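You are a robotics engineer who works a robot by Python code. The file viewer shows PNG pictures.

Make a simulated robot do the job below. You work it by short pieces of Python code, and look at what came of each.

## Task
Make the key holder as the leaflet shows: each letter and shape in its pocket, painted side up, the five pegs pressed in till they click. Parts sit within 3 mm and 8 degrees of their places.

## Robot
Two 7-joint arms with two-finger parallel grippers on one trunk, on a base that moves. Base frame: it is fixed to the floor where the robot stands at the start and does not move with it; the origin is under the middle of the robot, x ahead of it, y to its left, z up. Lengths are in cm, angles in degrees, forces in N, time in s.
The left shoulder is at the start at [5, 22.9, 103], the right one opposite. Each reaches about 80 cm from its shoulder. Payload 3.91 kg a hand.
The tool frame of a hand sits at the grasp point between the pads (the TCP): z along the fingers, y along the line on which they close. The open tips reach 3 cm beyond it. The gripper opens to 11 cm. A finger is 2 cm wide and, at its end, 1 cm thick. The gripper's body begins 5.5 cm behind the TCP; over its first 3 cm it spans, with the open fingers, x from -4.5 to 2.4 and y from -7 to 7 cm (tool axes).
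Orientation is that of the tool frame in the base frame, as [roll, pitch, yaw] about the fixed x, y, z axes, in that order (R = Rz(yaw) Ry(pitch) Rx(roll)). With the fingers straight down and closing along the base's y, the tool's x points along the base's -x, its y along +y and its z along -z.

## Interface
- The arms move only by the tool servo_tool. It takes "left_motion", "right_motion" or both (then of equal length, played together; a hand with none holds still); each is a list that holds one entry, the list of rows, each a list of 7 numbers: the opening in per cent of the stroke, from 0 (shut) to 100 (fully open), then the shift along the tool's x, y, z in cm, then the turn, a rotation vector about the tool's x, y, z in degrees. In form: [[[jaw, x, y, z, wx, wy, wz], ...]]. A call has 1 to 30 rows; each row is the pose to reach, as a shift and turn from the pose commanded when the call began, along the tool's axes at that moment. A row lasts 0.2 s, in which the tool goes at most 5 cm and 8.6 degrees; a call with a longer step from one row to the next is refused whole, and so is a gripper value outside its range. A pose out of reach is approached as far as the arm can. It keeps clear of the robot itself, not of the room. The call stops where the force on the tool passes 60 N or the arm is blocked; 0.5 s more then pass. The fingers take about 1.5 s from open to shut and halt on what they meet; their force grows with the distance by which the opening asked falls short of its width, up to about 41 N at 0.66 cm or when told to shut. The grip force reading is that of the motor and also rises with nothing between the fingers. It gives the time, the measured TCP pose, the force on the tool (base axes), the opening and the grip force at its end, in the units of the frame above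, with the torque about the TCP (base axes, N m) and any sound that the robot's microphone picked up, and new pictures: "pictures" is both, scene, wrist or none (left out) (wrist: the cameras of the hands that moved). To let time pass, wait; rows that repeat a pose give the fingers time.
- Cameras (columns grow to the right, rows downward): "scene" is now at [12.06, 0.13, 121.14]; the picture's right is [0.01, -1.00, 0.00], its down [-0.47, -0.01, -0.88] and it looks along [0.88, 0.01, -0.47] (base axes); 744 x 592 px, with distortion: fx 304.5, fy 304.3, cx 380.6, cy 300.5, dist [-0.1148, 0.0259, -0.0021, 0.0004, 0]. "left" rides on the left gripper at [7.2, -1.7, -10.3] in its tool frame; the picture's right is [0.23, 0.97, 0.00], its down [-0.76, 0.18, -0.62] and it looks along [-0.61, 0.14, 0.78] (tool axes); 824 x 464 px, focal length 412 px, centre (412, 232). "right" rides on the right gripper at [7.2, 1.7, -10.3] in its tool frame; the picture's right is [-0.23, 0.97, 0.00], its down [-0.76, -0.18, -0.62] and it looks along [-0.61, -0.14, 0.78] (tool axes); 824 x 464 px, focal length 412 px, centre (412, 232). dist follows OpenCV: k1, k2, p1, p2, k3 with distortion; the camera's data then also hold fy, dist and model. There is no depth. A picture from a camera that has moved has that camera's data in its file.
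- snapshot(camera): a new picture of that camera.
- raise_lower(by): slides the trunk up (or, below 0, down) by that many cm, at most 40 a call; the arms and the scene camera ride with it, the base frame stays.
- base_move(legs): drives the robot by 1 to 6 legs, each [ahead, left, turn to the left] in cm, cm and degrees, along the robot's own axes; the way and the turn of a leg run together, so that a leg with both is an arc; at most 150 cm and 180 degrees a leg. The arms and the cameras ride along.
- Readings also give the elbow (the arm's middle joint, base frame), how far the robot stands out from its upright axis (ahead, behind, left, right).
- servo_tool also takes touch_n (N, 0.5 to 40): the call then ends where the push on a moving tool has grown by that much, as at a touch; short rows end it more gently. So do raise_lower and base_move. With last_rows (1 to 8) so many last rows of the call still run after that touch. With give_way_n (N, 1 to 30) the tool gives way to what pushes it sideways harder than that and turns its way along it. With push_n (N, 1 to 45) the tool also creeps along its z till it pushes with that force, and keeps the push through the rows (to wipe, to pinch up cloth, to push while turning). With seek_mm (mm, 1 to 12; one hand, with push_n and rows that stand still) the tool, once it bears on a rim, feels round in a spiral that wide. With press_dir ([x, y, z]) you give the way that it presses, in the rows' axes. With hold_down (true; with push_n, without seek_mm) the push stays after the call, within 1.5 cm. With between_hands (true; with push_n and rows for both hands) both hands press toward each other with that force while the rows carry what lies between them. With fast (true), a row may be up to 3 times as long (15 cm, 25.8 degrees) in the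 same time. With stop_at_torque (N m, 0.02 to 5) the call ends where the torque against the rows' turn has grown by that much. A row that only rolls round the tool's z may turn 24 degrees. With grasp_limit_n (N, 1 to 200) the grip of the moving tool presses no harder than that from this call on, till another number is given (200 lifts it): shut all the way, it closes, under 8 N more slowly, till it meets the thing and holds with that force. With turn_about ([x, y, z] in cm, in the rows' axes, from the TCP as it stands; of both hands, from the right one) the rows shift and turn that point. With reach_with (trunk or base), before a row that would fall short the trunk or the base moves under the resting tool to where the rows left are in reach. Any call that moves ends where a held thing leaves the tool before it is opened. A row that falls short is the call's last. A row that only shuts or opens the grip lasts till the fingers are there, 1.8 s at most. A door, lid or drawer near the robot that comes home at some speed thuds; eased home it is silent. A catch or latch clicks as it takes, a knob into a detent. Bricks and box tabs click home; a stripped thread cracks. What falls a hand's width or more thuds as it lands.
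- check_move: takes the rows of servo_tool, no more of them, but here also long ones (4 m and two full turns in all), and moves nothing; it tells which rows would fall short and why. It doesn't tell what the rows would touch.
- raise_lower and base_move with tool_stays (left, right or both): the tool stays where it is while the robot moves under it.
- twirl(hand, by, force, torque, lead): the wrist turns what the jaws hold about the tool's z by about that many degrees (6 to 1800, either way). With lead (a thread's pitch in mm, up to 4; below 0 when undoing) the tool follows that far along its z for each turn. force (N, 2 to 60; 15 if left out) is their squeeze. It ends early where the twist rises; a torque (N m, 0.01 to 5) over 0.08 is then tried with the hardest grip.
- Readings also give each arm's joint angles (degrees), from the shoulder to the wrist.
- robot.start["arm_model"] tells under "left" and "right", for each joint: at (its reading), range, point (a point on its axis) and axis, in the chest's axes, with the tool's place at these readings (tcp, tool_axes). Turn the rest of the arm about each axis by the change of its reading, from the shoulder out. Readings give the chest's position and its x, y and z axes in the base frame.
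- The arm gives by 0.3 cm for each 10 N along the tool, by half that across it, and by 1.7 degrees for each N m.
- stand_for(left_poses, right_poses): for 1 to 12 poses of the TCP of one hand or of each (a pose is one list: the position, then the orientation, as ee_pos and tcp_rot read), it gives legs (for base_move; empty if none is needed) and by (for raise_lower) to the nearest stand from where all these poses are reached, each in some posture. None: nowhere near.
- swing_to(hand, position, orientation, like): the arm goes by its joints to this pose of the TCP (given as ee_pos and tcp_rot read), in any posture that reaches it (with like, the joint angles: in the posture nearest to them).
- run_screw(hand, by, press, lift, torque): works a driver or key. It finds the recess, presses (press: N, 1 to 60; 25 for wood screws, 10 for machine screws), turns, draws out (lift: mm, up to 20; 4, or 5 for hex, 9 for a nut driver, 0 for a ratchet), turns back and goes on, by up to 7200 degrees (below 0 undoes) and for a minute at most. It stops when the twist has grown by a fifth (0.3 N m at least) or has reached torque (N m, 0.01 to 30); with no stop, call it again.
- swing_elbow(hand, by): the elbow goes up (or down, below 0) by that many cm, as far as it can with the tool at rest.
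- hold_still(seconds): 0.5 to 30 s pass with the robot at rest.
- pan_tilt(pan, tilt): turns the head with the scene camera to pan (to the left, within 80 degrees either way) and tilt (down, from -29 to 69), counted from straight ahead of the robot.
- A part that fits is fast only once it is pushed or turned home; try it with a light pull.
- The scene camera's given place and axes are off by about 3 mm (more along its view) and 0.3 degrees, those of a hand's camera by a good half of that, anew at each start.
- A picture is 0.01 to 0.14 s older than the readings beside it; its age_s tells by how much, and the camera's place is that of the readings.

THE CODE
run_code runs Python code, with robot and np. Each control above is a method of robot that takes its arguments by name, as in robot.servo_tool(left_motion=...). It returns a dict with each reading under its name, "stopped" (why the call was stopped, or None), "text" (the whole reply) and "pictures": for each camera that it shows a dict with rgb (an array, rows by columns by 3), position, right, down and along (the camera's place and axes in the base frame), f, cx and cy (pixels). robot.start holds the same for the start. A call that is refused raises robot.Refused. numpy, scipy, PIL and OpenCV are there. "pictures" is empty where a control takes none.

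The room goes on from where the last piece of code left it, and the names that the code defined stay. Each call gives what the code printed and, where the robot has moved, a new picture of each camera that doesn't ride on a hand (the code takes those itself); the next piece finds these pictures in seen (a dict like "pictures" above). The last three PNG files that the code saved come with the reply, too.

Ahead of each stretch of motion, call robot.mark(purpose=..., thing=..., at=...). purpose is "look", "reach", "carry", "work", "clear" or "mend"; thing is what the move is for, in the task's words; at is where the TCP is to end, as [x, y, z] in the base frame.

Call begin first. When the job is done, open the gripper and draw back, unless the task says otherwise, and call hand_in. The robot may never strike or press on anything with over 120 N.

Request:
begin()

```text
The code runs in /workdir/runs/start0.
clock: 0.0
left_ee_pos: [37.58, 17.89, 96.23]
left_tcp_rot: [-180.0, 0.0, -180.0]
left_ft_force: [-0.7, -0.1, 0.3]
left_torque: [0.02, 0.01, 0.0]
left_grip_width: 11.01
left_grasp_force: 0.1
left_joint angles: [85.7, 44.5, -60.1, 117.3, -79.9, 115.2, -105.8]
left_elbow: [28.25, 43.45, 102.24]
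right_ee_pos: [38.25, -16.35, 103.76]
right_tcp_rot: [-179.9, 0.0, 179.9]
right_ft_force: [-0.1, 0.3, 0.6]
right_torque: [0.01, -0.01, -0.01]
right_grip_width: 11.01
right_grasp_force: 0.1
right_joint angles: [-27.9, 146.2, 49.7, 107.7, -43.0, 81.1, -128.6]
right_elbow: [18.54, -39.02, 126.24]
trunk travel left (down, up): [-25.0, 25.3]
robot x, y, heading: [-0.14, 0.13, -0.1]
stands out: [43.1, 29.5, 50.3, 46.0]
chest position: [0.03, -0.03, 102.99]
chest axes: [[1.0, 0.0, 0.0], [0.0, 1.0, 0.0], [0.0, 0.0, 1.0]]
head pan, tilt: [0.8, 27.8]
at 0 s; pictures: scene
```

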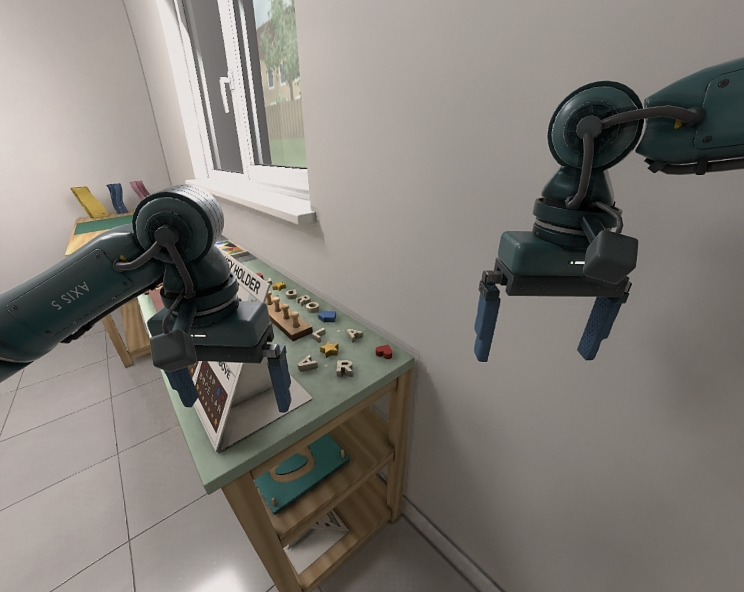

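```python
from PIL import Image
import cv2, json
print(robot.start.keys())
print({k:v for k,v in robot.start.items() if k not in ('pictures','text')})
for c in ['scene','left','right']:
    s=robot.snapshot(c)
    p=s['pictures'][c]
    print(c,{k:v for k,v in p.items() if k!='rgb'})
    im=Image.fromarray(p['rgb'])
    if c=='scene': im=im.resize((im.width*2,im.height*2),Image.LANCZOS)
    im.save(f'{c}0.png')
```

```text
dict_keys(['stopped', 'text', 'clock', 'left_ee_pos', 'left_tcp_rot', 'left_ft_force', 'left_torque', 'left_grip_width', 'left_grasp_force', 'left_joint angles', 'left_elbow', 'right_ee_pos', 'right_tcp_rot', 'right_ft_force', 'right_torque', 'right_grip_width', 'right_grasp_force', 'right_joint angles', 'right_elbow', 'trunk travel left (down, up)', 'robot x, y, heading', 'stands out', 'chest position', 'chest axes', 'head pan, tilt', 'pictures', 'arm_model'])
{'stopped': None, 'clock': 0.0, 'left_ee_pos': [37.58, 17.89, 96.23], 'left_tcp_rot': [-180.0, 0.0, -180.0], 'left_ft_force': [-0.7, -0.1, 0.3], 'left_torque': [0.02, 0.01, 0.0], 'left_grip_width': 11.01, 'left_grasp_force': 0.1, 'left_joint angles': [85.7, 44.5, -60.1, 117.3, -79.9, 115.2, -105.8], 'left_elbow': [28.25, 43.45, 102.24], 'right_ee_pos': [38.25, -16.35, 103.76], 'right_tcp_rot': [-179.9, 0.0, 179.9], 'right_ft_force': [-0.1, 0.3, 0.6], 'right_torque': [0.01, -0.01, -0.01], 'right_grip_width': 11.01, 'right_grasp_force': 0.1, 'right_joint angles': [-27.9, 146.2, 49.7, 107.7, -43.0, 81.1, -128.6], 'right_elbow': [18.54, -39.02, 126.24], 'trunk travel left (down, up)': [-25.0, 25.3], 'robot x, y, heading': [-0.14, 0.13, -0.1], 'stands out': [43.1, 29.5, 50.3, 46.0], 'chest position': [0.03, -0.03, 102.99], 'chest axes': [[1.0, 0.0, 0.0], [0.0, 1.0, 0.0], [0.0, 0.0, 1.0]], 'head pan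, tilt': [0.8, 27.8], 'arm_model': {'left': {'at': [85.65, 44.5, -60.14, 117.27, -79.93, 115.16, -105.81], 'range': [[-66.0, 170.0], [-23.0, 147.0], [-147.0, 147.0], [2.0, 144.0], [-164.0, 164.0], [-115.0, 115.0], [-172.0, 172.0]], 'point': [[5.0, 16.46, 0.0], [5.0, 22.9, 0.0], [11.61, 29.42, -0.5], [28.34, 43.39, -0.78], [32.55, 35.71, 3.62], [37.58, 17.94, 12.29], [37.58, 17.94, 6.79]], 'axis': [[0.0, -1.0, 0.0], [0.0758, 0.0, 0.9971], [-0.7112, -0.7009, 0.0541], [0.2822, -0.3552, -0.8912], [-0.2463, 0.871, -0.4251], [0.9622, 0.2722, 0.0001], [-0.0001, -0.0001, 1.0]], 'slides': [False, False, False, False, False, False, False], 'tcp': [37.58, 17.94, -6.71], 'tool_axes': [[-1.0, 0.0002, -0.0001], [0.0002, 1.0, 0.0001], [0.0001, 0.0001, -1.0]]}, 'right': {'at': [-27.89, 146.2, 49.69, 107.71, -43.04, 81.08, -128.58], 'range': [[-66.0, 170.0], [-23.0, 147.0], [-147.0, 147.0], [2.0, 144.0], [-164.0, 164.0], [-115.0, 115.0], [-172.0, 172.0]], 'point': [[5.0, -16.46, 0.0], [5.0, -22.9, 0.0], [8.62, -28.07, 6.83], [18.59, -38.88, 22.91], [25.71, -32.13, 22.87], [38.27, -16.37, 19.72], [38.26, -16.36, 14.22]], 'axis': [[0.0, -1.0, 0.0], [-0.8838, 0.0, 0.4678], [0.3887, -0.5563, 0.7344], [-0.5056, 0.5376, 0.6748], [0.6155, 0.7728, -0.1545], [-0.7821, 0.6231, 0.0008], [-0.0003, 0.0009, -1.0]], 'slides': [False, False, False, False, False, False, False], 'tcp': [38.26, -16.35, 0.72], 'tool_axes': [[-1.0, -0.0006, 0.0003], [-0.0006, 1.0, 0.0009], [-0.0003, 0.0009, -1.0]]}}}
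Traceback (most recent call last):
  File "code1", line 7, in <module>
    s=robot.snapshot(c)
TypeError: Robot.__getattr__.<locals>.call() takes 0 positional arguments but 1 was given
at 0 s; pictures: none, as the robot has not moved
```

```python
for c in ['scene','left','right']:
    s=robot.snapshot(camera=c)
    p=s['pictures'][c]
    print(c,{k:v for k,v in p.items() if k!='rgb'})
    im=Image.fromarray(p['rgb'])
    if c=='scene': im=im.resize((im.width*2,im.height*2),Image.LANCZOS)
    im.save(f'{c}0.png')
```

```text
scene {'position': array([ 12.06,   0.13, 121.14]), 'right': array([ 0.0137, -0.9999,  0.    ]), 'down': array([-0.4669, -0.0064, -0.8843]), 'along': array([ 0.8842,  0.0121, -0.467 ]), 'f': 304.5, 'cx': 380.6, 'cy': 300.5, 'fy': 304.3, 'dist': array([-0.1148,  0.0259, -0.0021,  0.0004,  0.    ]), 'model': 'radial', 'age_s': 0.039}
left {'position': array([ 30.36,  16.21, 106.76]), 'right': array([-0.2275,  0.9738, -0.001 ]), 'down': array([0.7613, 0.1785, 0.6234]), 'along': array([ 0.6072,  0.141 , -0.7819]), 'f': 412.1, 'cx': 412.0, 'cy': 232.0, 'age_s': 0.024}
right {'position': array([ 30.98, -14.66, 114.02]), 'right': array([0.2271, 0.9739, 0.0013]), 'down': array([ 0.7621, -0.1786,  0.6223]), 'along': array([ 0.6062, -0.1404, -0.7828]), 'f': 412.1, 'cx': 412.0, 'cy': 232.0, 'age_s': 0.032}
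at 0 s; pictures: scene0.png, left0.png, right0.png
```

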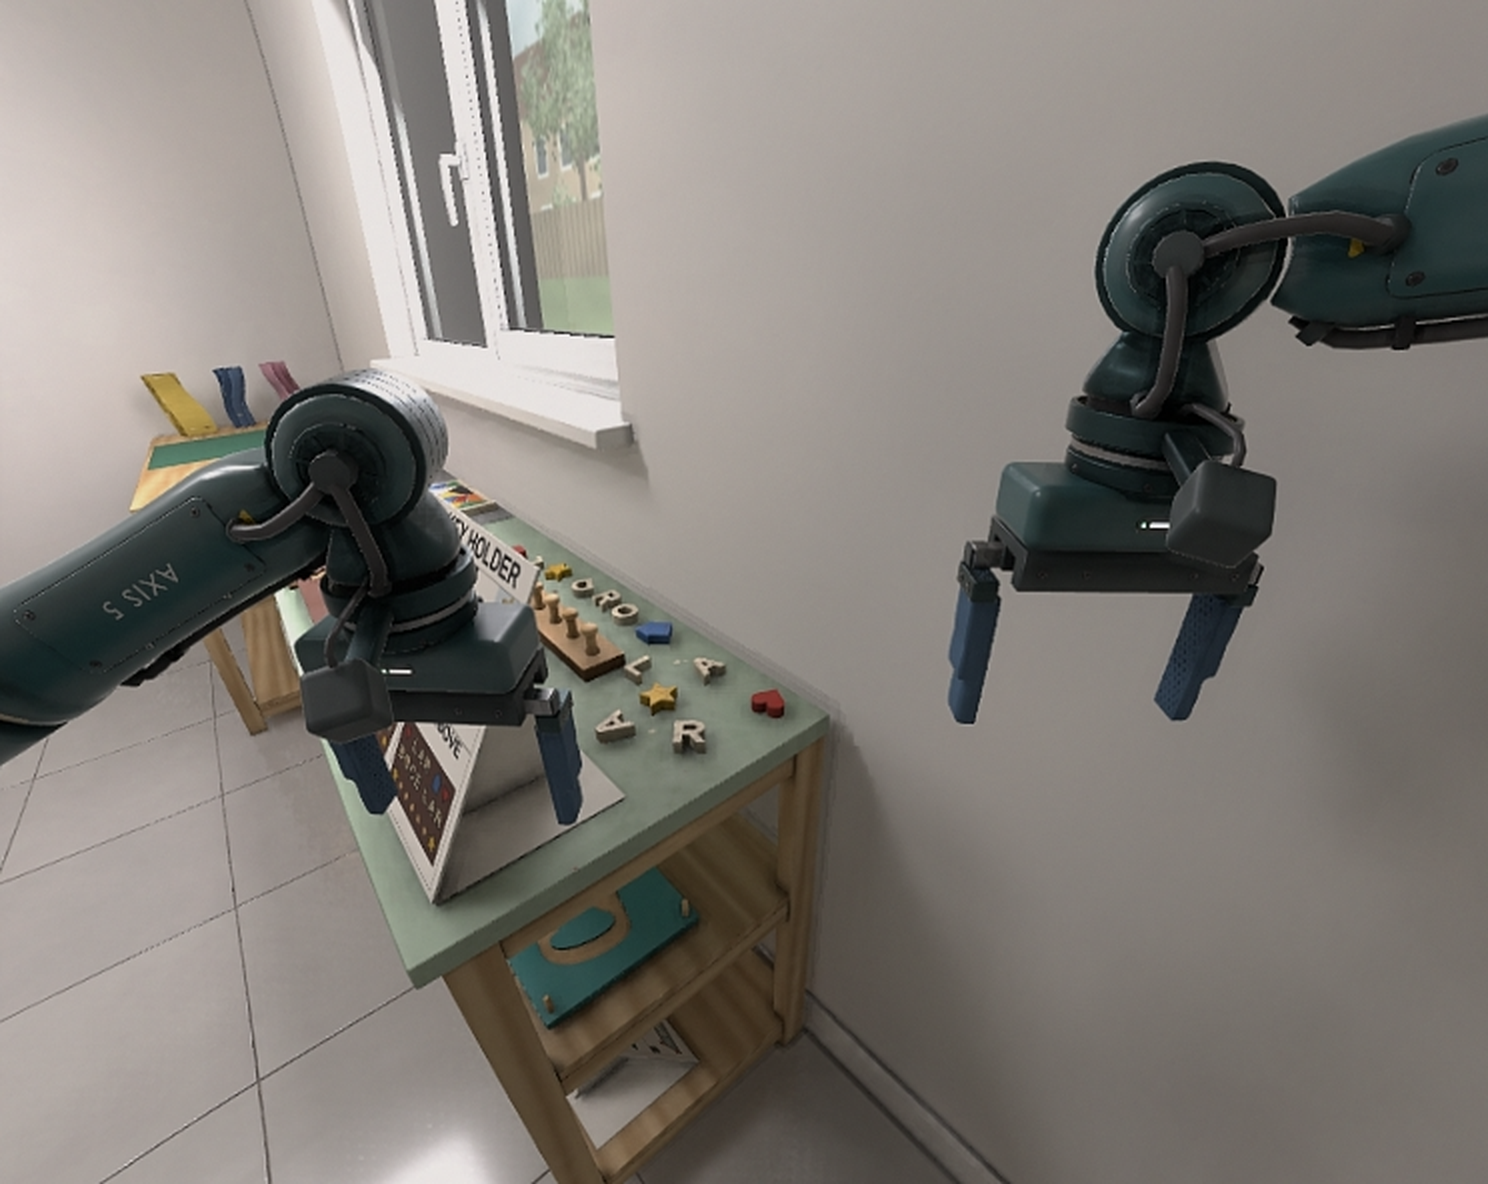

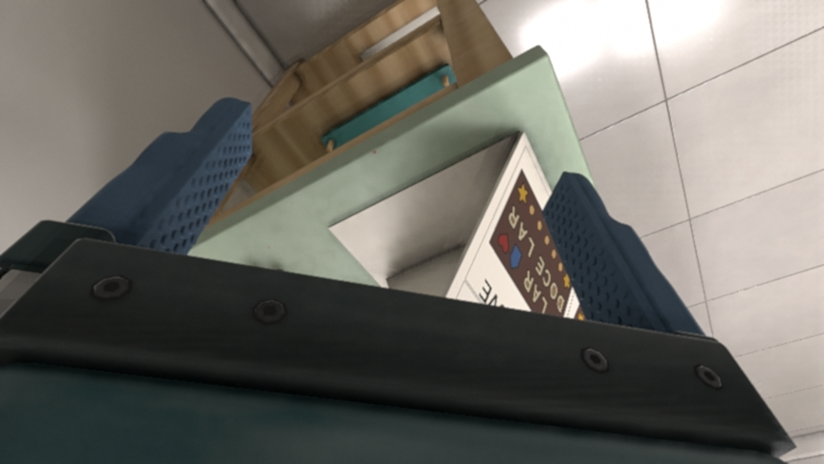

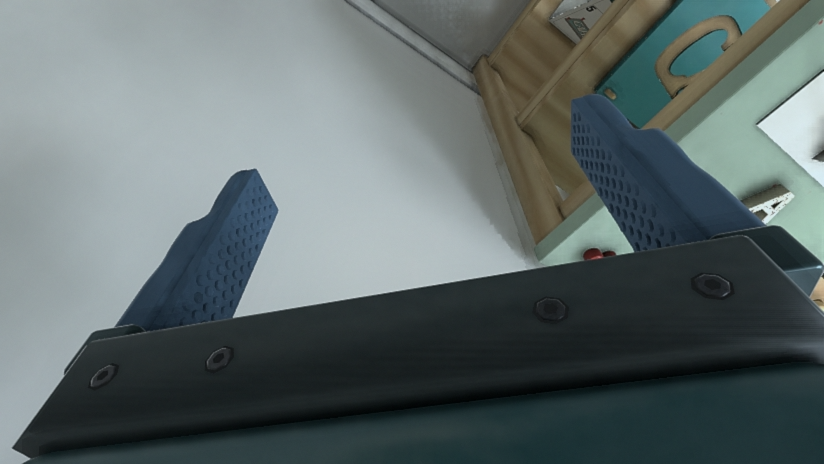

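```python
from scipy.spatial.transform import Rotation as Rot
def ray(p,u,v):
    if 'dist' in p and p.get('dist') is not None:
        K=np.array([[p['f'],0,p['cx']],[0,p.get('fy',p['f']),p['cy']],[0,0,1]])
        crit=(cv2.TERM_CRITERIA_COUNT|cv2.TERM_CRITERIA_EPS,100,1e-9)
        x,y=cv2.undistortPointsIter(np.array([[[u,v]]],float),K,np.array(p['dist'],float),None,None,crit)[0,0]
    else:
        x=(u-p['cx'])/p['f']; y=(v-p['cy'])/p['f']
    d=np.array(p['along'])+x*np.array(p['right'])+y*np.array(p['down'])
    return np.array(p['position'],float),d/np.linalg.norm(d)
def onz(p,u,v,z):
    o,d=ray(p,u,v); return o+d*(z-o[2])/d[2]
def proj(p,P):
    P=np.atleast_2d(np.array(P,float))-np.array(p['position'])
    X=P@np.array(p['right']);Y=P@np.array(p['down']);Z=P@np.array(p['along'])
    x=X/Z;y=Y/Z
    if p.get('dist') is not None:
        k1,k2,p1,p2,k3=p['dist'];r2=x*x+y*y;f=1+k1*r2+k2*r2*r2+k3*r2**3
        x,y=x*f+2*p1*x*y+p2*(r2+2*x*x), y*f+p1*(r2+2*y*y)+2*p2*x*y
    return np.stack([p['f']*x+p['cx'],p.get('fy',p['f'])*y+p['cy']],1)
def tri(obs):
    A=np.zeros((3,3));b=np.zeros(3);R=[]
    for p,u,v in obs:
        o,d=ray(p,u,v);M=np.eye(3)-np.outer(d,d);A+=M;b+=M@o;R.append((o,M))
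    X=np.linalg.solve(A,b)
    return X,[float(np.linalg.norm(M@(X-o))) for o,M in R]
def snap(c): return robot.snapshot(camera=c)['pictures'][c]
S0=snap('scene');L0=snap('left');R0=snap('right')
print(tri([(S0,206,486),(L0,546,55)]))
print(tri([(S0,414.5,357.5),(R0,536,246)]))
print(tri([(S0,312,399),(R0,757,124),(L0,329,227)]))
print(tri([(S0,218,451),(L0,523,131)]))
print(onz(S0,395,522,0), onz(S0,402,494,0),onz(S0,500,590,0))
```

```text
(array([36.53806652, 27.5570869 , 75.40206853]), [0.03539619126115218, 0.03539619126113429])
(array([65.09811269, -7.14074642, 78.04346656]), [0.8944010433332802, 0.8944010433332759])
(array([54.76371783, 14.08275333, 76.58129964]), [0.1308138412970944, 0.14438046711351998, 0.17380667236950975])
(array([41.98257421, 27.73565316, 76.63603304]), [0.0738074562848198, 0.0738074562848279])
[66.71394649 -4.39004767  0.        ] [77.50001073 -7.40853973  0.        ] [ 45.27968912 -37.11061675   0.        ]
at 0 s; pictures: none, as the robot has not moved
```

```python
for uv in [(206,486),(414.5,357.5),(180,425),(143,308),(330,306),(255,257),(294,330),(384,351),(279,286)]:
    print(uv,onz(S0,*uv,76).round(1))
robot.mark(purpose='look',thing='the floor in front of the table')
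r=robot.pan_tilt(pan=65,tilt=35)
S1=r['pictures']['scene']
Image.fromarray(S1['rgb']).resize((1488,1184),Image.LANCZOS).save('a.png')
```

```text
(206, 486) [36.2 27.2 76. ]
(414.5, 357.5) [68.9 -7.1 76. ]
(180, 425) [47.3 37.9 76. ]
(143, 308) [91.  78.1 76. ]
(330, 306) [93.7 16.8 76. ]
(255, 257) [138.4  58.1  76. ]
(294, 330) [80.1 24.5 76. ]
(384, 351) [71.3  0.1 76. ]
(279, 286) [108.   37.4  76. ]
at 2 s; pictures: scene, a.png
```

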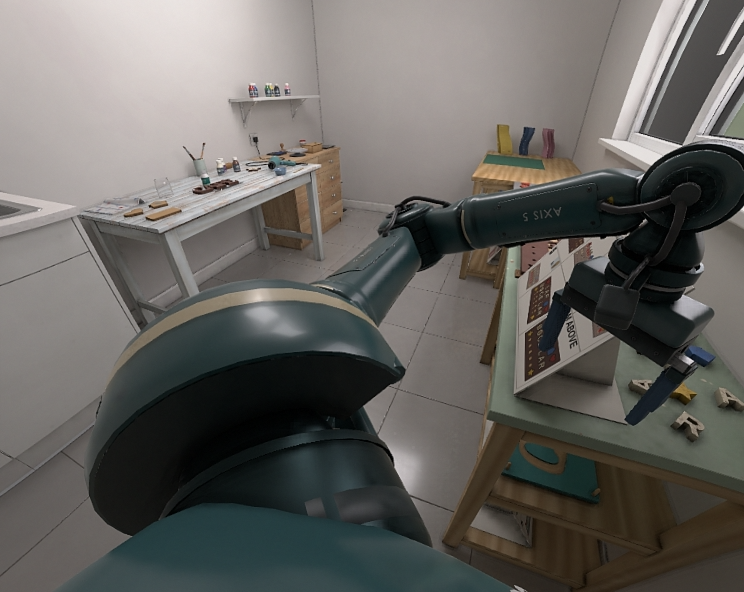

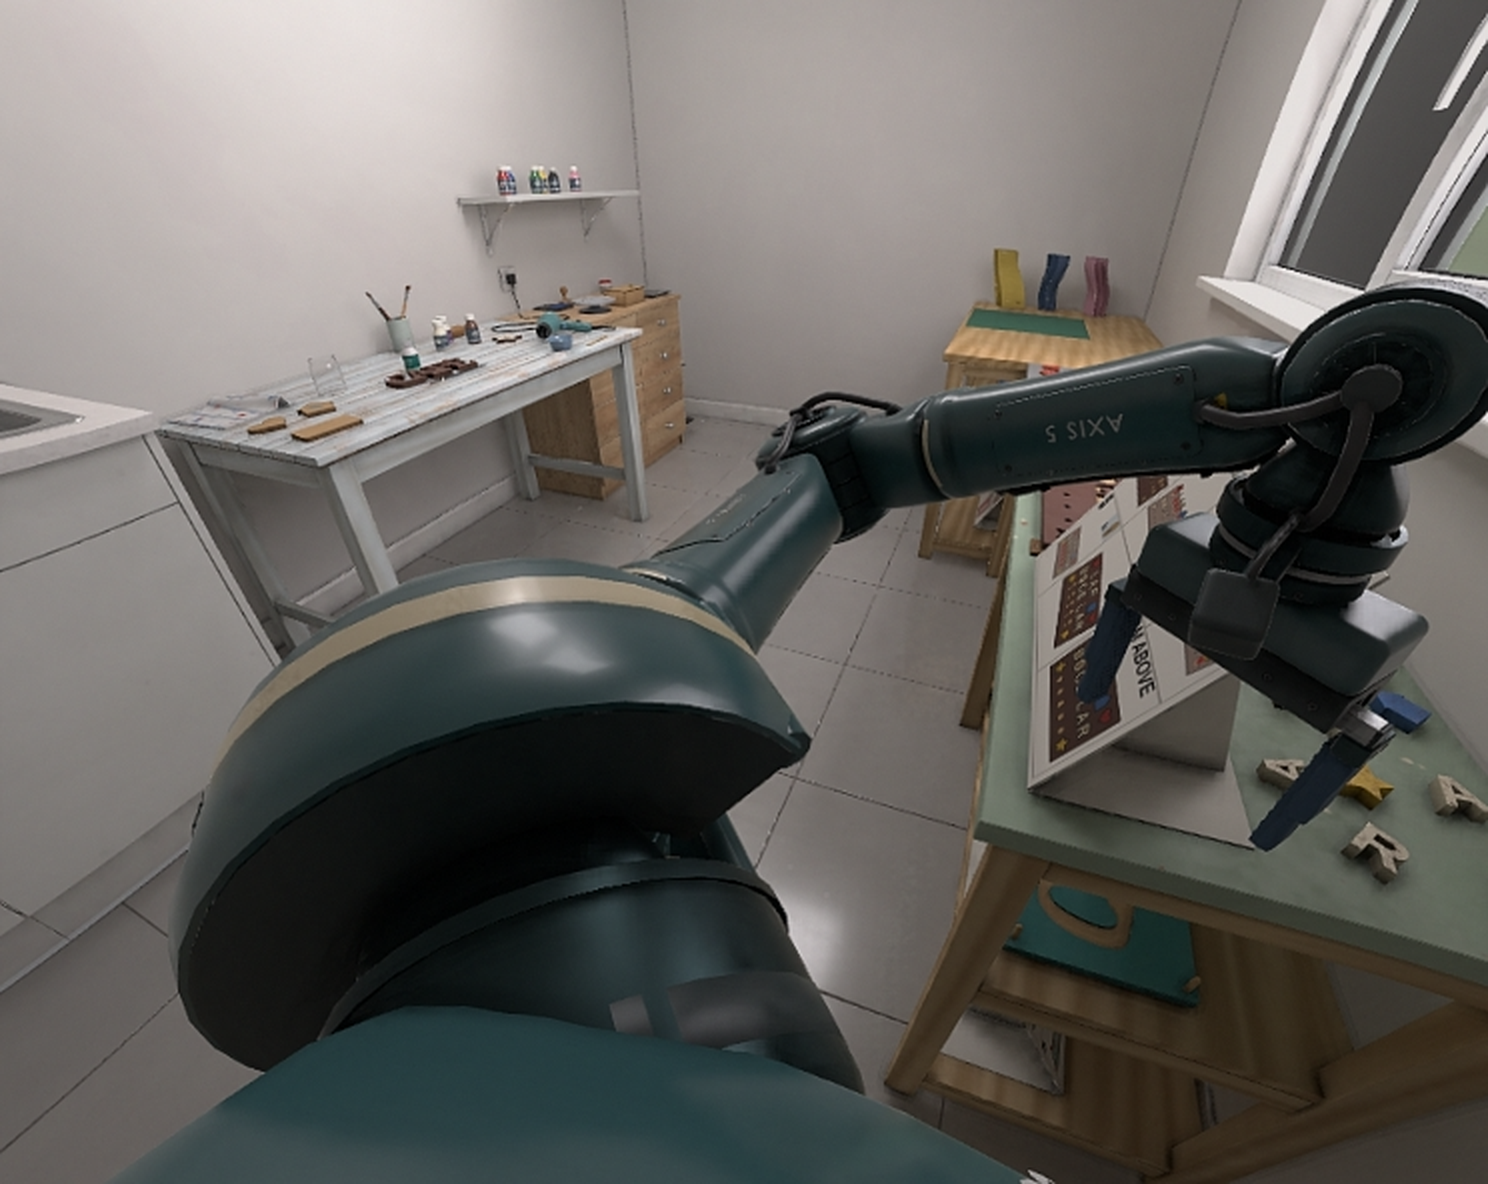

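```python
for uv in [(488,413),(500,330),(508,250),(516,394),(517,277),(627,424),(740,470)]:
    print(uv,onz(S1,*uv,76).round(1))
print('floor')
for uv in [(446,543),(483,364),(462,277),(320,260),(140,330),(0,497),(60,450),(343,222)]:
    print(uv,onz(S1,*uv,0).round(1))
C=np.array([36.3,27.3,0]);a=np.radians(43);U=np.array([np.cos(a),np.sin(a),0]);W=np.array([np.sin(a),-np.cos(a),0])
def tf(P): return np.array([(P-C)@U,(P-C)@W,P[2]]).round(1)
o,d=ray(S0,271,283)
t=(4.4-(o-C)@U)/(d@U);print('leaflet top',tf(o+t*d))
print(tf(np.array([0,0,0.])))
print(tri([(S0,218,451),(L0,523,131),(S1,516,394)]))
print(tri([(S0,312,399),(R0,757,124),(L0,329,227),(S1,627,424)]))
```

```text
(488, 413) [35.6 27.3 76. ]
(500, 330) [52.6 43.  76. ]
(508, 250) [85.  73.5 76. ]
(516, 394) [42.8 28.1 76. ]
(517, 277) [74.1 58.8 76. ]
(627, 424) [55.4 14.2 76. ]
(740, 470) [63.2  1.3 76. ]
floor
(446, 543) [39.1 25.9  0. ]
(483, 364) [103.7  85.9   0. ]
(462, 277) [149.9 165.1   0. ]
(320, 260) [ 57.7 239.5   0. ]
(140, 330) [-75.2 198.    0. ]
(0, 497) [-108.2  105.2    0. ]
(60, 450) [-95.4 118.7   0. ]
(343, 222) [105.2 316.8   0. ]
leaflet top [  4.4  18.4 102.8]
[-45.2  -4.8   0. ]
(array([41.79104055, 27.52671973, 77.10123668]), [0.12216100297910311, 0.09251164002306897, 0.08867247436605583])
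(array([54.77266645, 14.0954074 , 76.57243262]), [0.12180804867165963, 0.14893397222035226, 0.17732087532734878, 0.02653856612252295])
at 2 s; pictures: none, as the robot has not moved
```

```python
def leg_for(dx,dy,th):
    t=np.radians(th)
    if abs(t)<1e-6: return [dx,dy,th]
    V=np.array([[np.sin(t),-(1-np.cos(t))],[1-np.cos(t),np.sin(t)]])/t
    v=np.linalg.solve(V,[dx,dy]); return [float(v[0]),float(v[1]),th]
P1=C+U*(-33)+W*(-50)
l1=leg_for(P1[0],P1[1],-47);print(P1,l1)
robot.mark(purpose='reach',thing='the front of the table with the key holder')
r=robot.raise_lower(by=15);print(r['text'])
r=robot.base_move(legs=[l1,[8,80,0]]);print(r['text'])
r=robot.pan_tilt(pan=0,tilt=50)
S2=r['pictures']['scene']
Image.fromarray(S2['rgb']).resize((1488,1184),Image.LANCZOS).save('a.png')
print(tf(np.array(r['robot x, y, heading'][:2]+[0])))
```

```text
[-21.93459016  41.3617392    0.        ] [-37.655204736155056, 30.019420372926064, -47]
clock: 4.1
left_ee_pos: [37.65, 17.95, 111.14]
left_tcp_rot: [-180.0, 0.0, -180.0]
left_ft_force: [-0.4, 0.4, 0.3]
left_torque: [0.0, -0.01, -0.03]
left_grip_width: 11.01
left_grasp_force: 0.1
left_joint angles: [85.7, 44.6, -60.3, 117.3, -79.9, 115.0, -105.8]
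left_elbow: [28.57, 43.36, 117.58]
right_ee_pos: [38.25, -16.38, 118.66]
right_tcp_rot: [-179.9, 0.0, 179.9]
right_ft_force: [-0.3, 0.0, 0.2]
right_torque: [0.03, -0.02, -0.01]
right_grip_width: 11.01
right_grasp_force: 0.1
right_joint angles: [-27.8, 146.2, 49.5, 107.8, -43.0, 80.9, -128.6]
right_elbow: [18.56, -38.9, 140.96]
trunk travel left (down, up): [-40.0, 10.3]
robot x, y, heading: [-0.14, 0.13, -0.1]
stands out: [43.1, 29.5, 50.4, 46.0]
chest position: [-0.07, -0.09, 117.94]
chest axes: [[1.0, 0.0, -0.0001], [0.0, 1.0, 0.0], [0.0001, 0.0, 1.0]]
head pan, tilt: [65.0, 35.0]
clock: 14.6
left_ee_pos: [83.16, 72.91, 111.31]
left_tcp_rot: [179.9, 0.0, 131.1]
left_ft_force: [0.8, -0.7, -1.0]
left_torque: [0.04, -0.05, 0.01]
left_grip_width: 11.01
left_grasp_force: 0.1
left_joint angles: [85.7, 44.5, -60.2, 117.3, -79.9, 115.1, -105.8]
left_elbow: [96.39, 96.57, 117.32]
right_ee_pos: [57.74, 49.89, 118.75]
right_tcp_rot: [179.9, 0.0, 131.1]
right_ft_force: [-0.2, -0.5, 0.1]
right_torque: [0.02, -0.04, 0.0]
right_grip_width: 11.01
right_grasp_force: 0.2
right_joint angles: [-27.8, 146.3, 49.6, 107.7, -42.9, 81.0, -128.6]
right_elbow: [27.78, 50.06, 141.04]
trunk travel left (down, up): [-40.0, 10.3]
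robot x, y, heading: [44.89, 89.55, -49.0]
stands out: [43.1, 29.5, 50.3, 46.0]
chest position: [44.87, 89.42, 118.09]
chest axes: [[0.6578, -0.7532, -0.0002], [0.7532, 0.6578, 0.0003], [-0.0001, -0.0003, 1.0]]
head pan, tilt: [65.0, 35.0]
[ 48.8 -39.7   0. ]
at 16 s; pictures: scene, a.png
```

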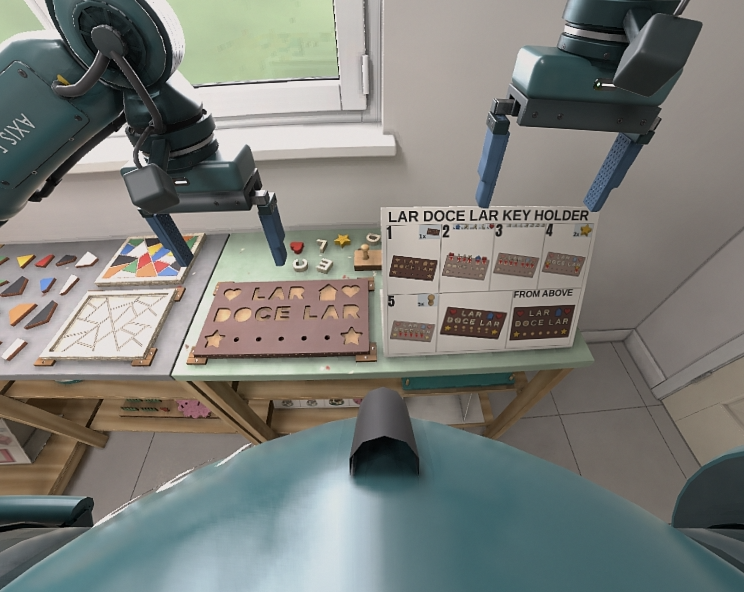

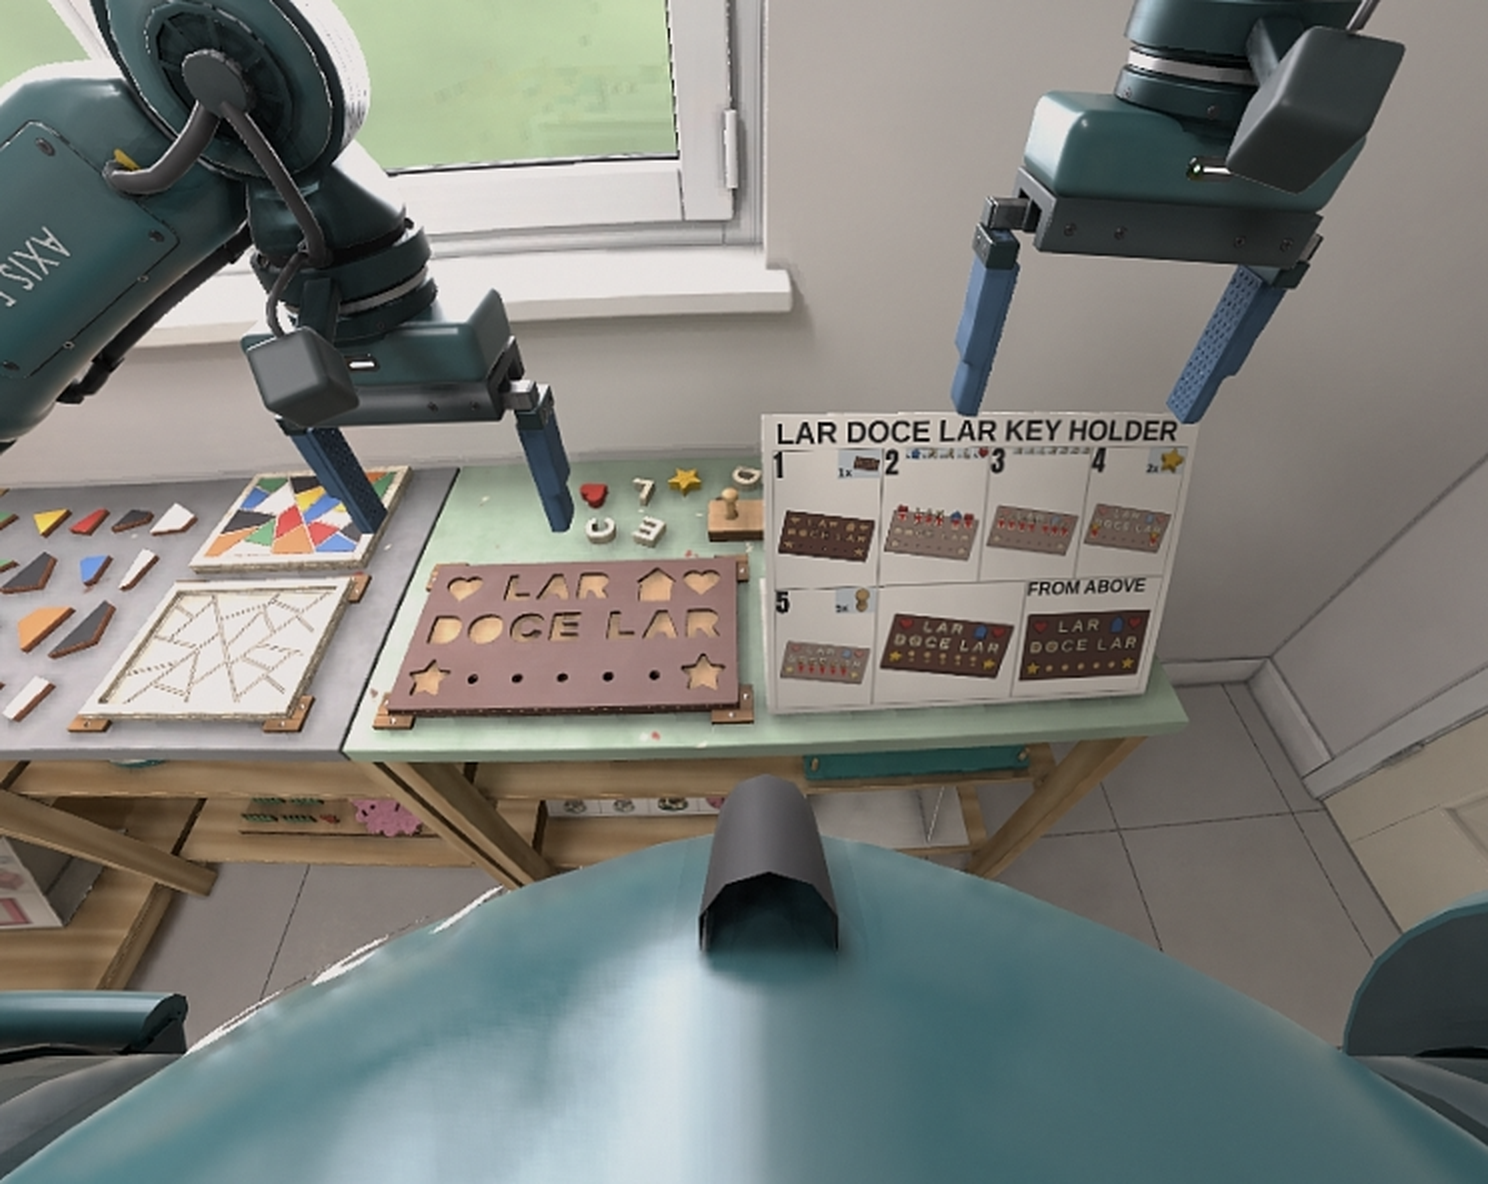

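```python
def crop(p,x0,y0,x1,y1,s,name,pts=None):
    im=cv2.resize(p['rgb'][y0:y1,x0:x1],None,fx=s,fy=s,interpolation=cv2.INTER_CUBIC)
    if pts is not None:
        for q in pts:
            cv2.circle(im,(int(round((q[0]-x0+.5)*s-.5)),int(round((q[1]-y0+.5)*s-.5))),2,(0,255,255),-1)
    Image.fromarray(im).save(name)
crop(S2,375,200,605,362,6,'a.png')
crop(S2,180,222,390,372,6,'b.png')
L2=snap('left');R2=snap('right')
Image.fromarray(np.vstack([L2['rgb'],R2['rgb']])).save('c.png')
for uv in [(171,376),(594,360),(231,234),(297,246),(342,240),(194,355),(369,351),(368,279),(219,282)]:
    print(uv,tf(onz(S2,*uv,76.5)))
```

```text
(171, 376) [91.5 -1.2 76.5]
(594, 360) [ 0.7 -0.5 76.5]
(231, 234) [91.7 46.2 76.5]
(297, 246) [70.1 39.3 76.5]
(342, 240) [57.2 41.5 76.5]
(194, 355) [88.   3.9 76.5]
(369, 351) [49.6  4.2 76.5]
(368, 279) [49.7 25.4 76.5]
(219, 282) [89.  25.8 76.5]
at 16 s; pictures: a.png, b.png, c.png
```

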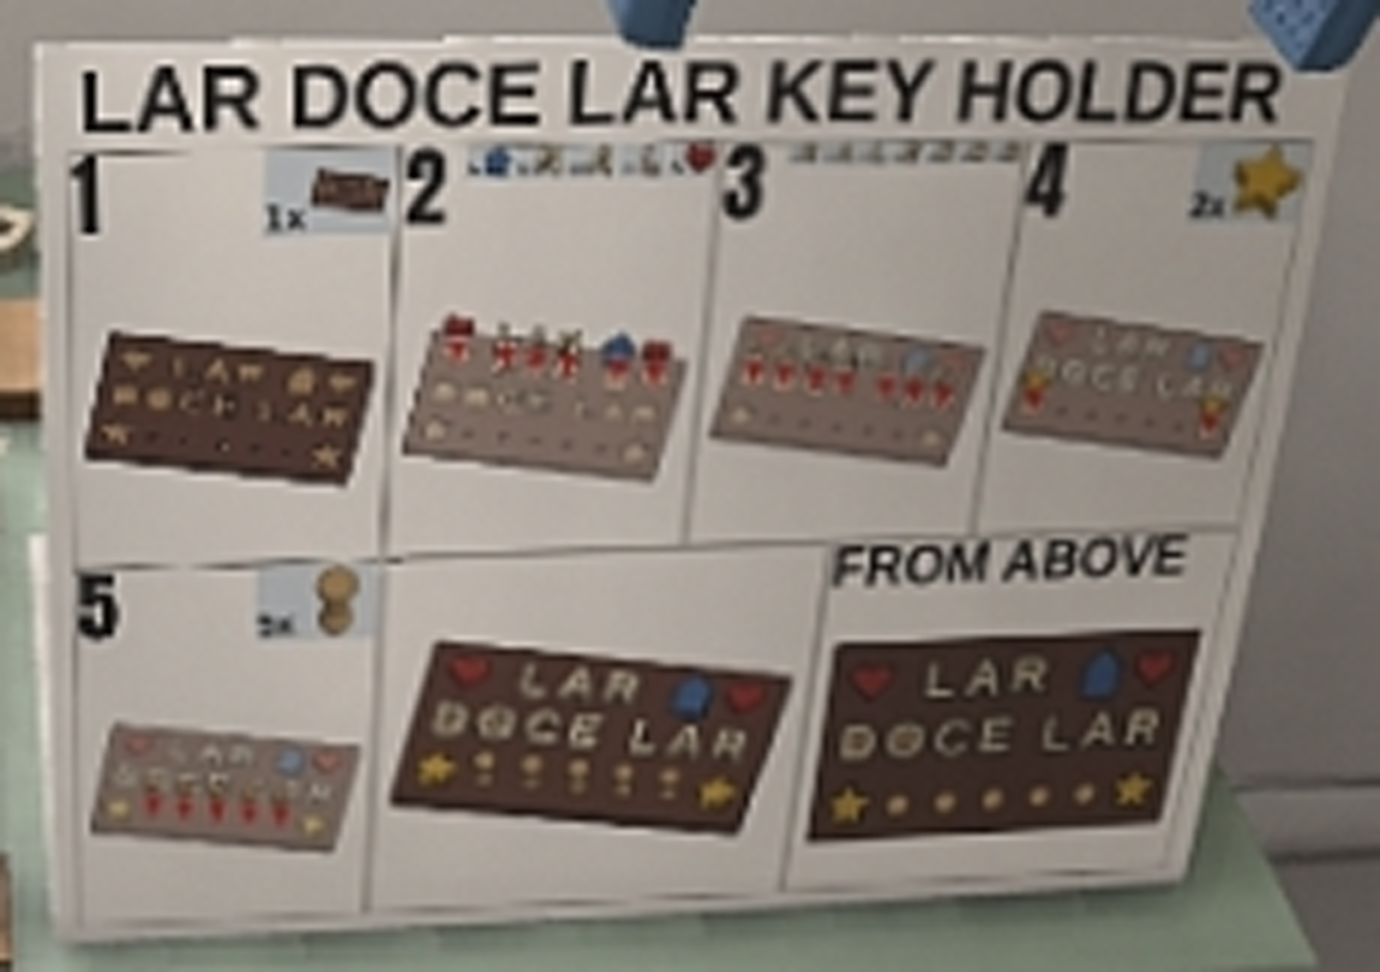

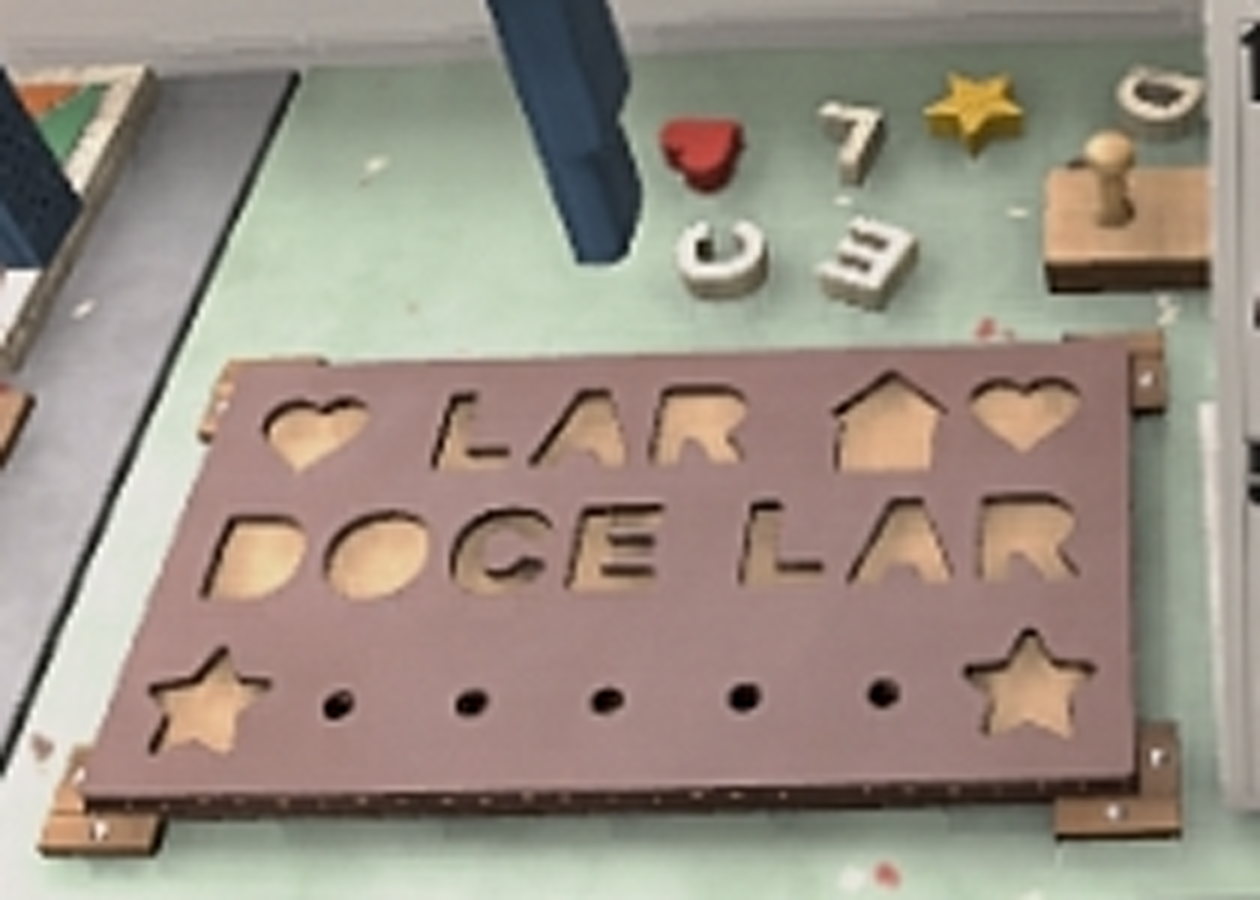

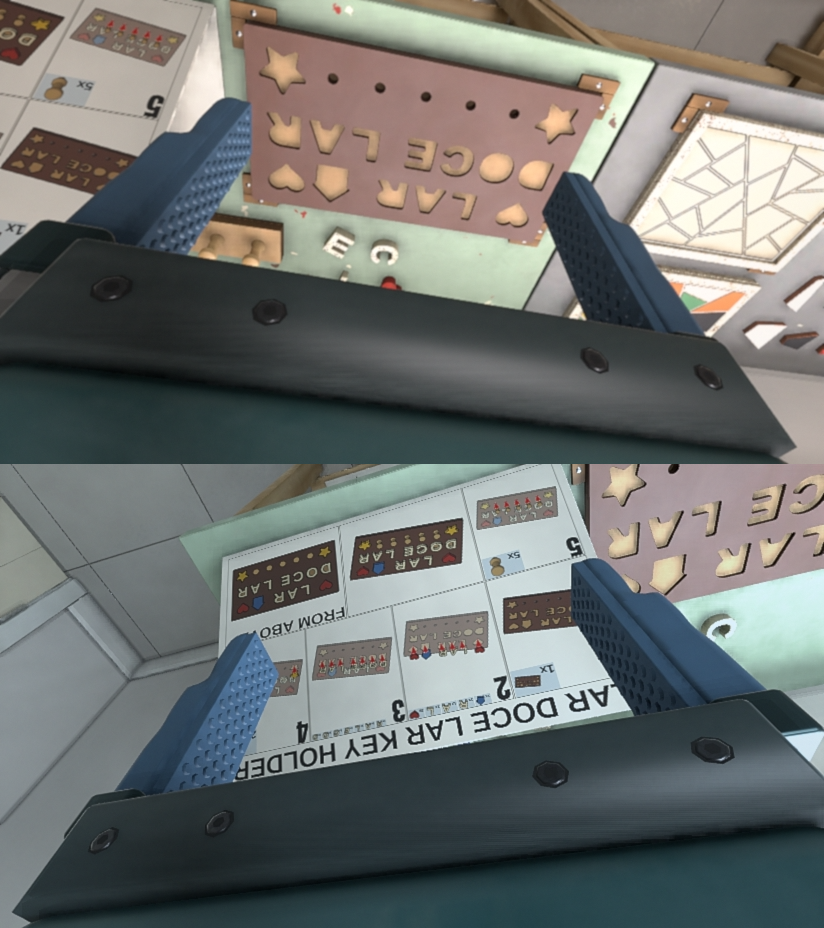

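```python
# table frame T: X depth, Y along (to the left), z up
RT=np.array([W,U,[0,0,1.]])
def toT(P): return RT@(np.array(P,float)-C)
def toB(P): return RT.T@np.array(P,float)+C
parts0={'A1':(307,361),'R1':(345,365),'star1':(329,347),'heart1':(384,349),'A2':(354,332),'L1':(319,332),'house':(327,314),'O':(312,304),'R2':(302,297),'D':(292,292),'star2':(279,285),'L2':(269,280),'heart2':(260,275),'blockR':(295,335),'blockR2':(312,328)}
for k,uv in parts0.items(): print(k,toT(onz(S0,*uv,77.7)).round(1))
for k,uv in {'C':(300,264),'E':(324,264),'heart2':(297,246),'L2':(322,244),'star2':(342,239),'D':(373,238)}.items(): print(k,toT(onz(S2,*uv,77.7)).round(1))
def poseB(Pt,yawT): return list(toB(Pt))+[180,0,yawT-47+180]
for P in [(42,7,80),(39,70,80),(30,12,80),(14,70,82),(44,45,80)]:
    for key in ['left_poses','right_poses']:
        try:
            r=robot.stand_for(**{key:[poseB(P,0)]}); print(P,key,r['text'])
        except Exception as e: print(P,key,e)
```

```text
A1 [26.9 14.2 77.7]
R1 [32.5  7.5 77.7]
star1 [33.6 15.3 77.7]
heart1 [42.8  6.  77.7]
A2 [42.  16.4 77.7]
L1 [35.2 22.4 77.7]
house [41.9 28.8 77.7]
O [41.8 36.8 77.7]
R2 [41.9 43.  77.7]
D [41.2 48.4 77.7]
star2 [40.4 56.5 77.7]
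L2 [39.6 62.9 77.7]
heart2 [39.  69.7 77.7]
blockR [29.9 25.3 77.7]
blockR2 [34.9 25.3 77.7]
C [30.4 67.7 77.7]
E [30.2 61.2 77.7]
heart2 [37.9 69.6 77.7]
L2 [38.4 62.6 77.7]
star2 [40.4 57.  77.7]
D [40.5 48.1 77.7]
(42, 7, 80) left_poses legs: [[37.5, -82.5, 0.0]]
by: 0.0
(42, 7, 80) right_poses legs: [[15.0, -15.0, 0.0], [0.0, 0.0, 60.0]]
by: -20.0
(39, 70, 80) left_poses legs: [[15.0, -7.5, 0.0], [0.0, 0.0, -30.0]]
by: -20.0
(39, 70, 80) right_poses legs: [[7.5, 22.5, 0.0], [0.0, 0.0, 60.0]]
by: -20.0
(30, 12, 80) left_poses legs: [[15.0, -7.5, 0.0], [0.0, 0.0, -60.0]]
by: -10.0
(30, 12, 80) right_poses legs: [[15.0, -7.5, 0.0], [0.0, 0.0, 15.0]]
by: 0.0
(14, 70, 82) left_poses legs: []
by: -10.0
(14, 70, 82) right_poses legs: [[7.5, 15.0, 0.0], [0.0, 0.0, 15.0]]
by: 0.0
(44, 45, 80) left_poses legs: [[15.0, -7.5, 0.0], [0.0, 0.0, -60.0]]
by: -10.0
(44, 45, 80) right_poses legs: [[15.0, -7.5, 0.0], [0.0, 0.0, 60.0]]
by: -10.0
at 16 s; pictures: scene
```

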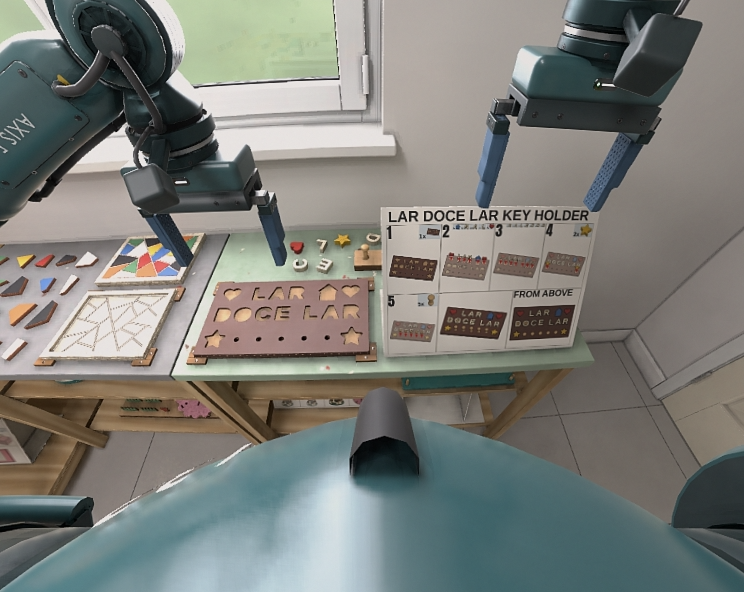

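```python
crop(S0,240,180,430,400,5,'a.png')
crop(S2,300,100,680,400,4,'b.png')
crop(S1,480,100,744,500,3,'c.png')
```

```text
at 16 s; pictures: a.png, b.png, c.png
```

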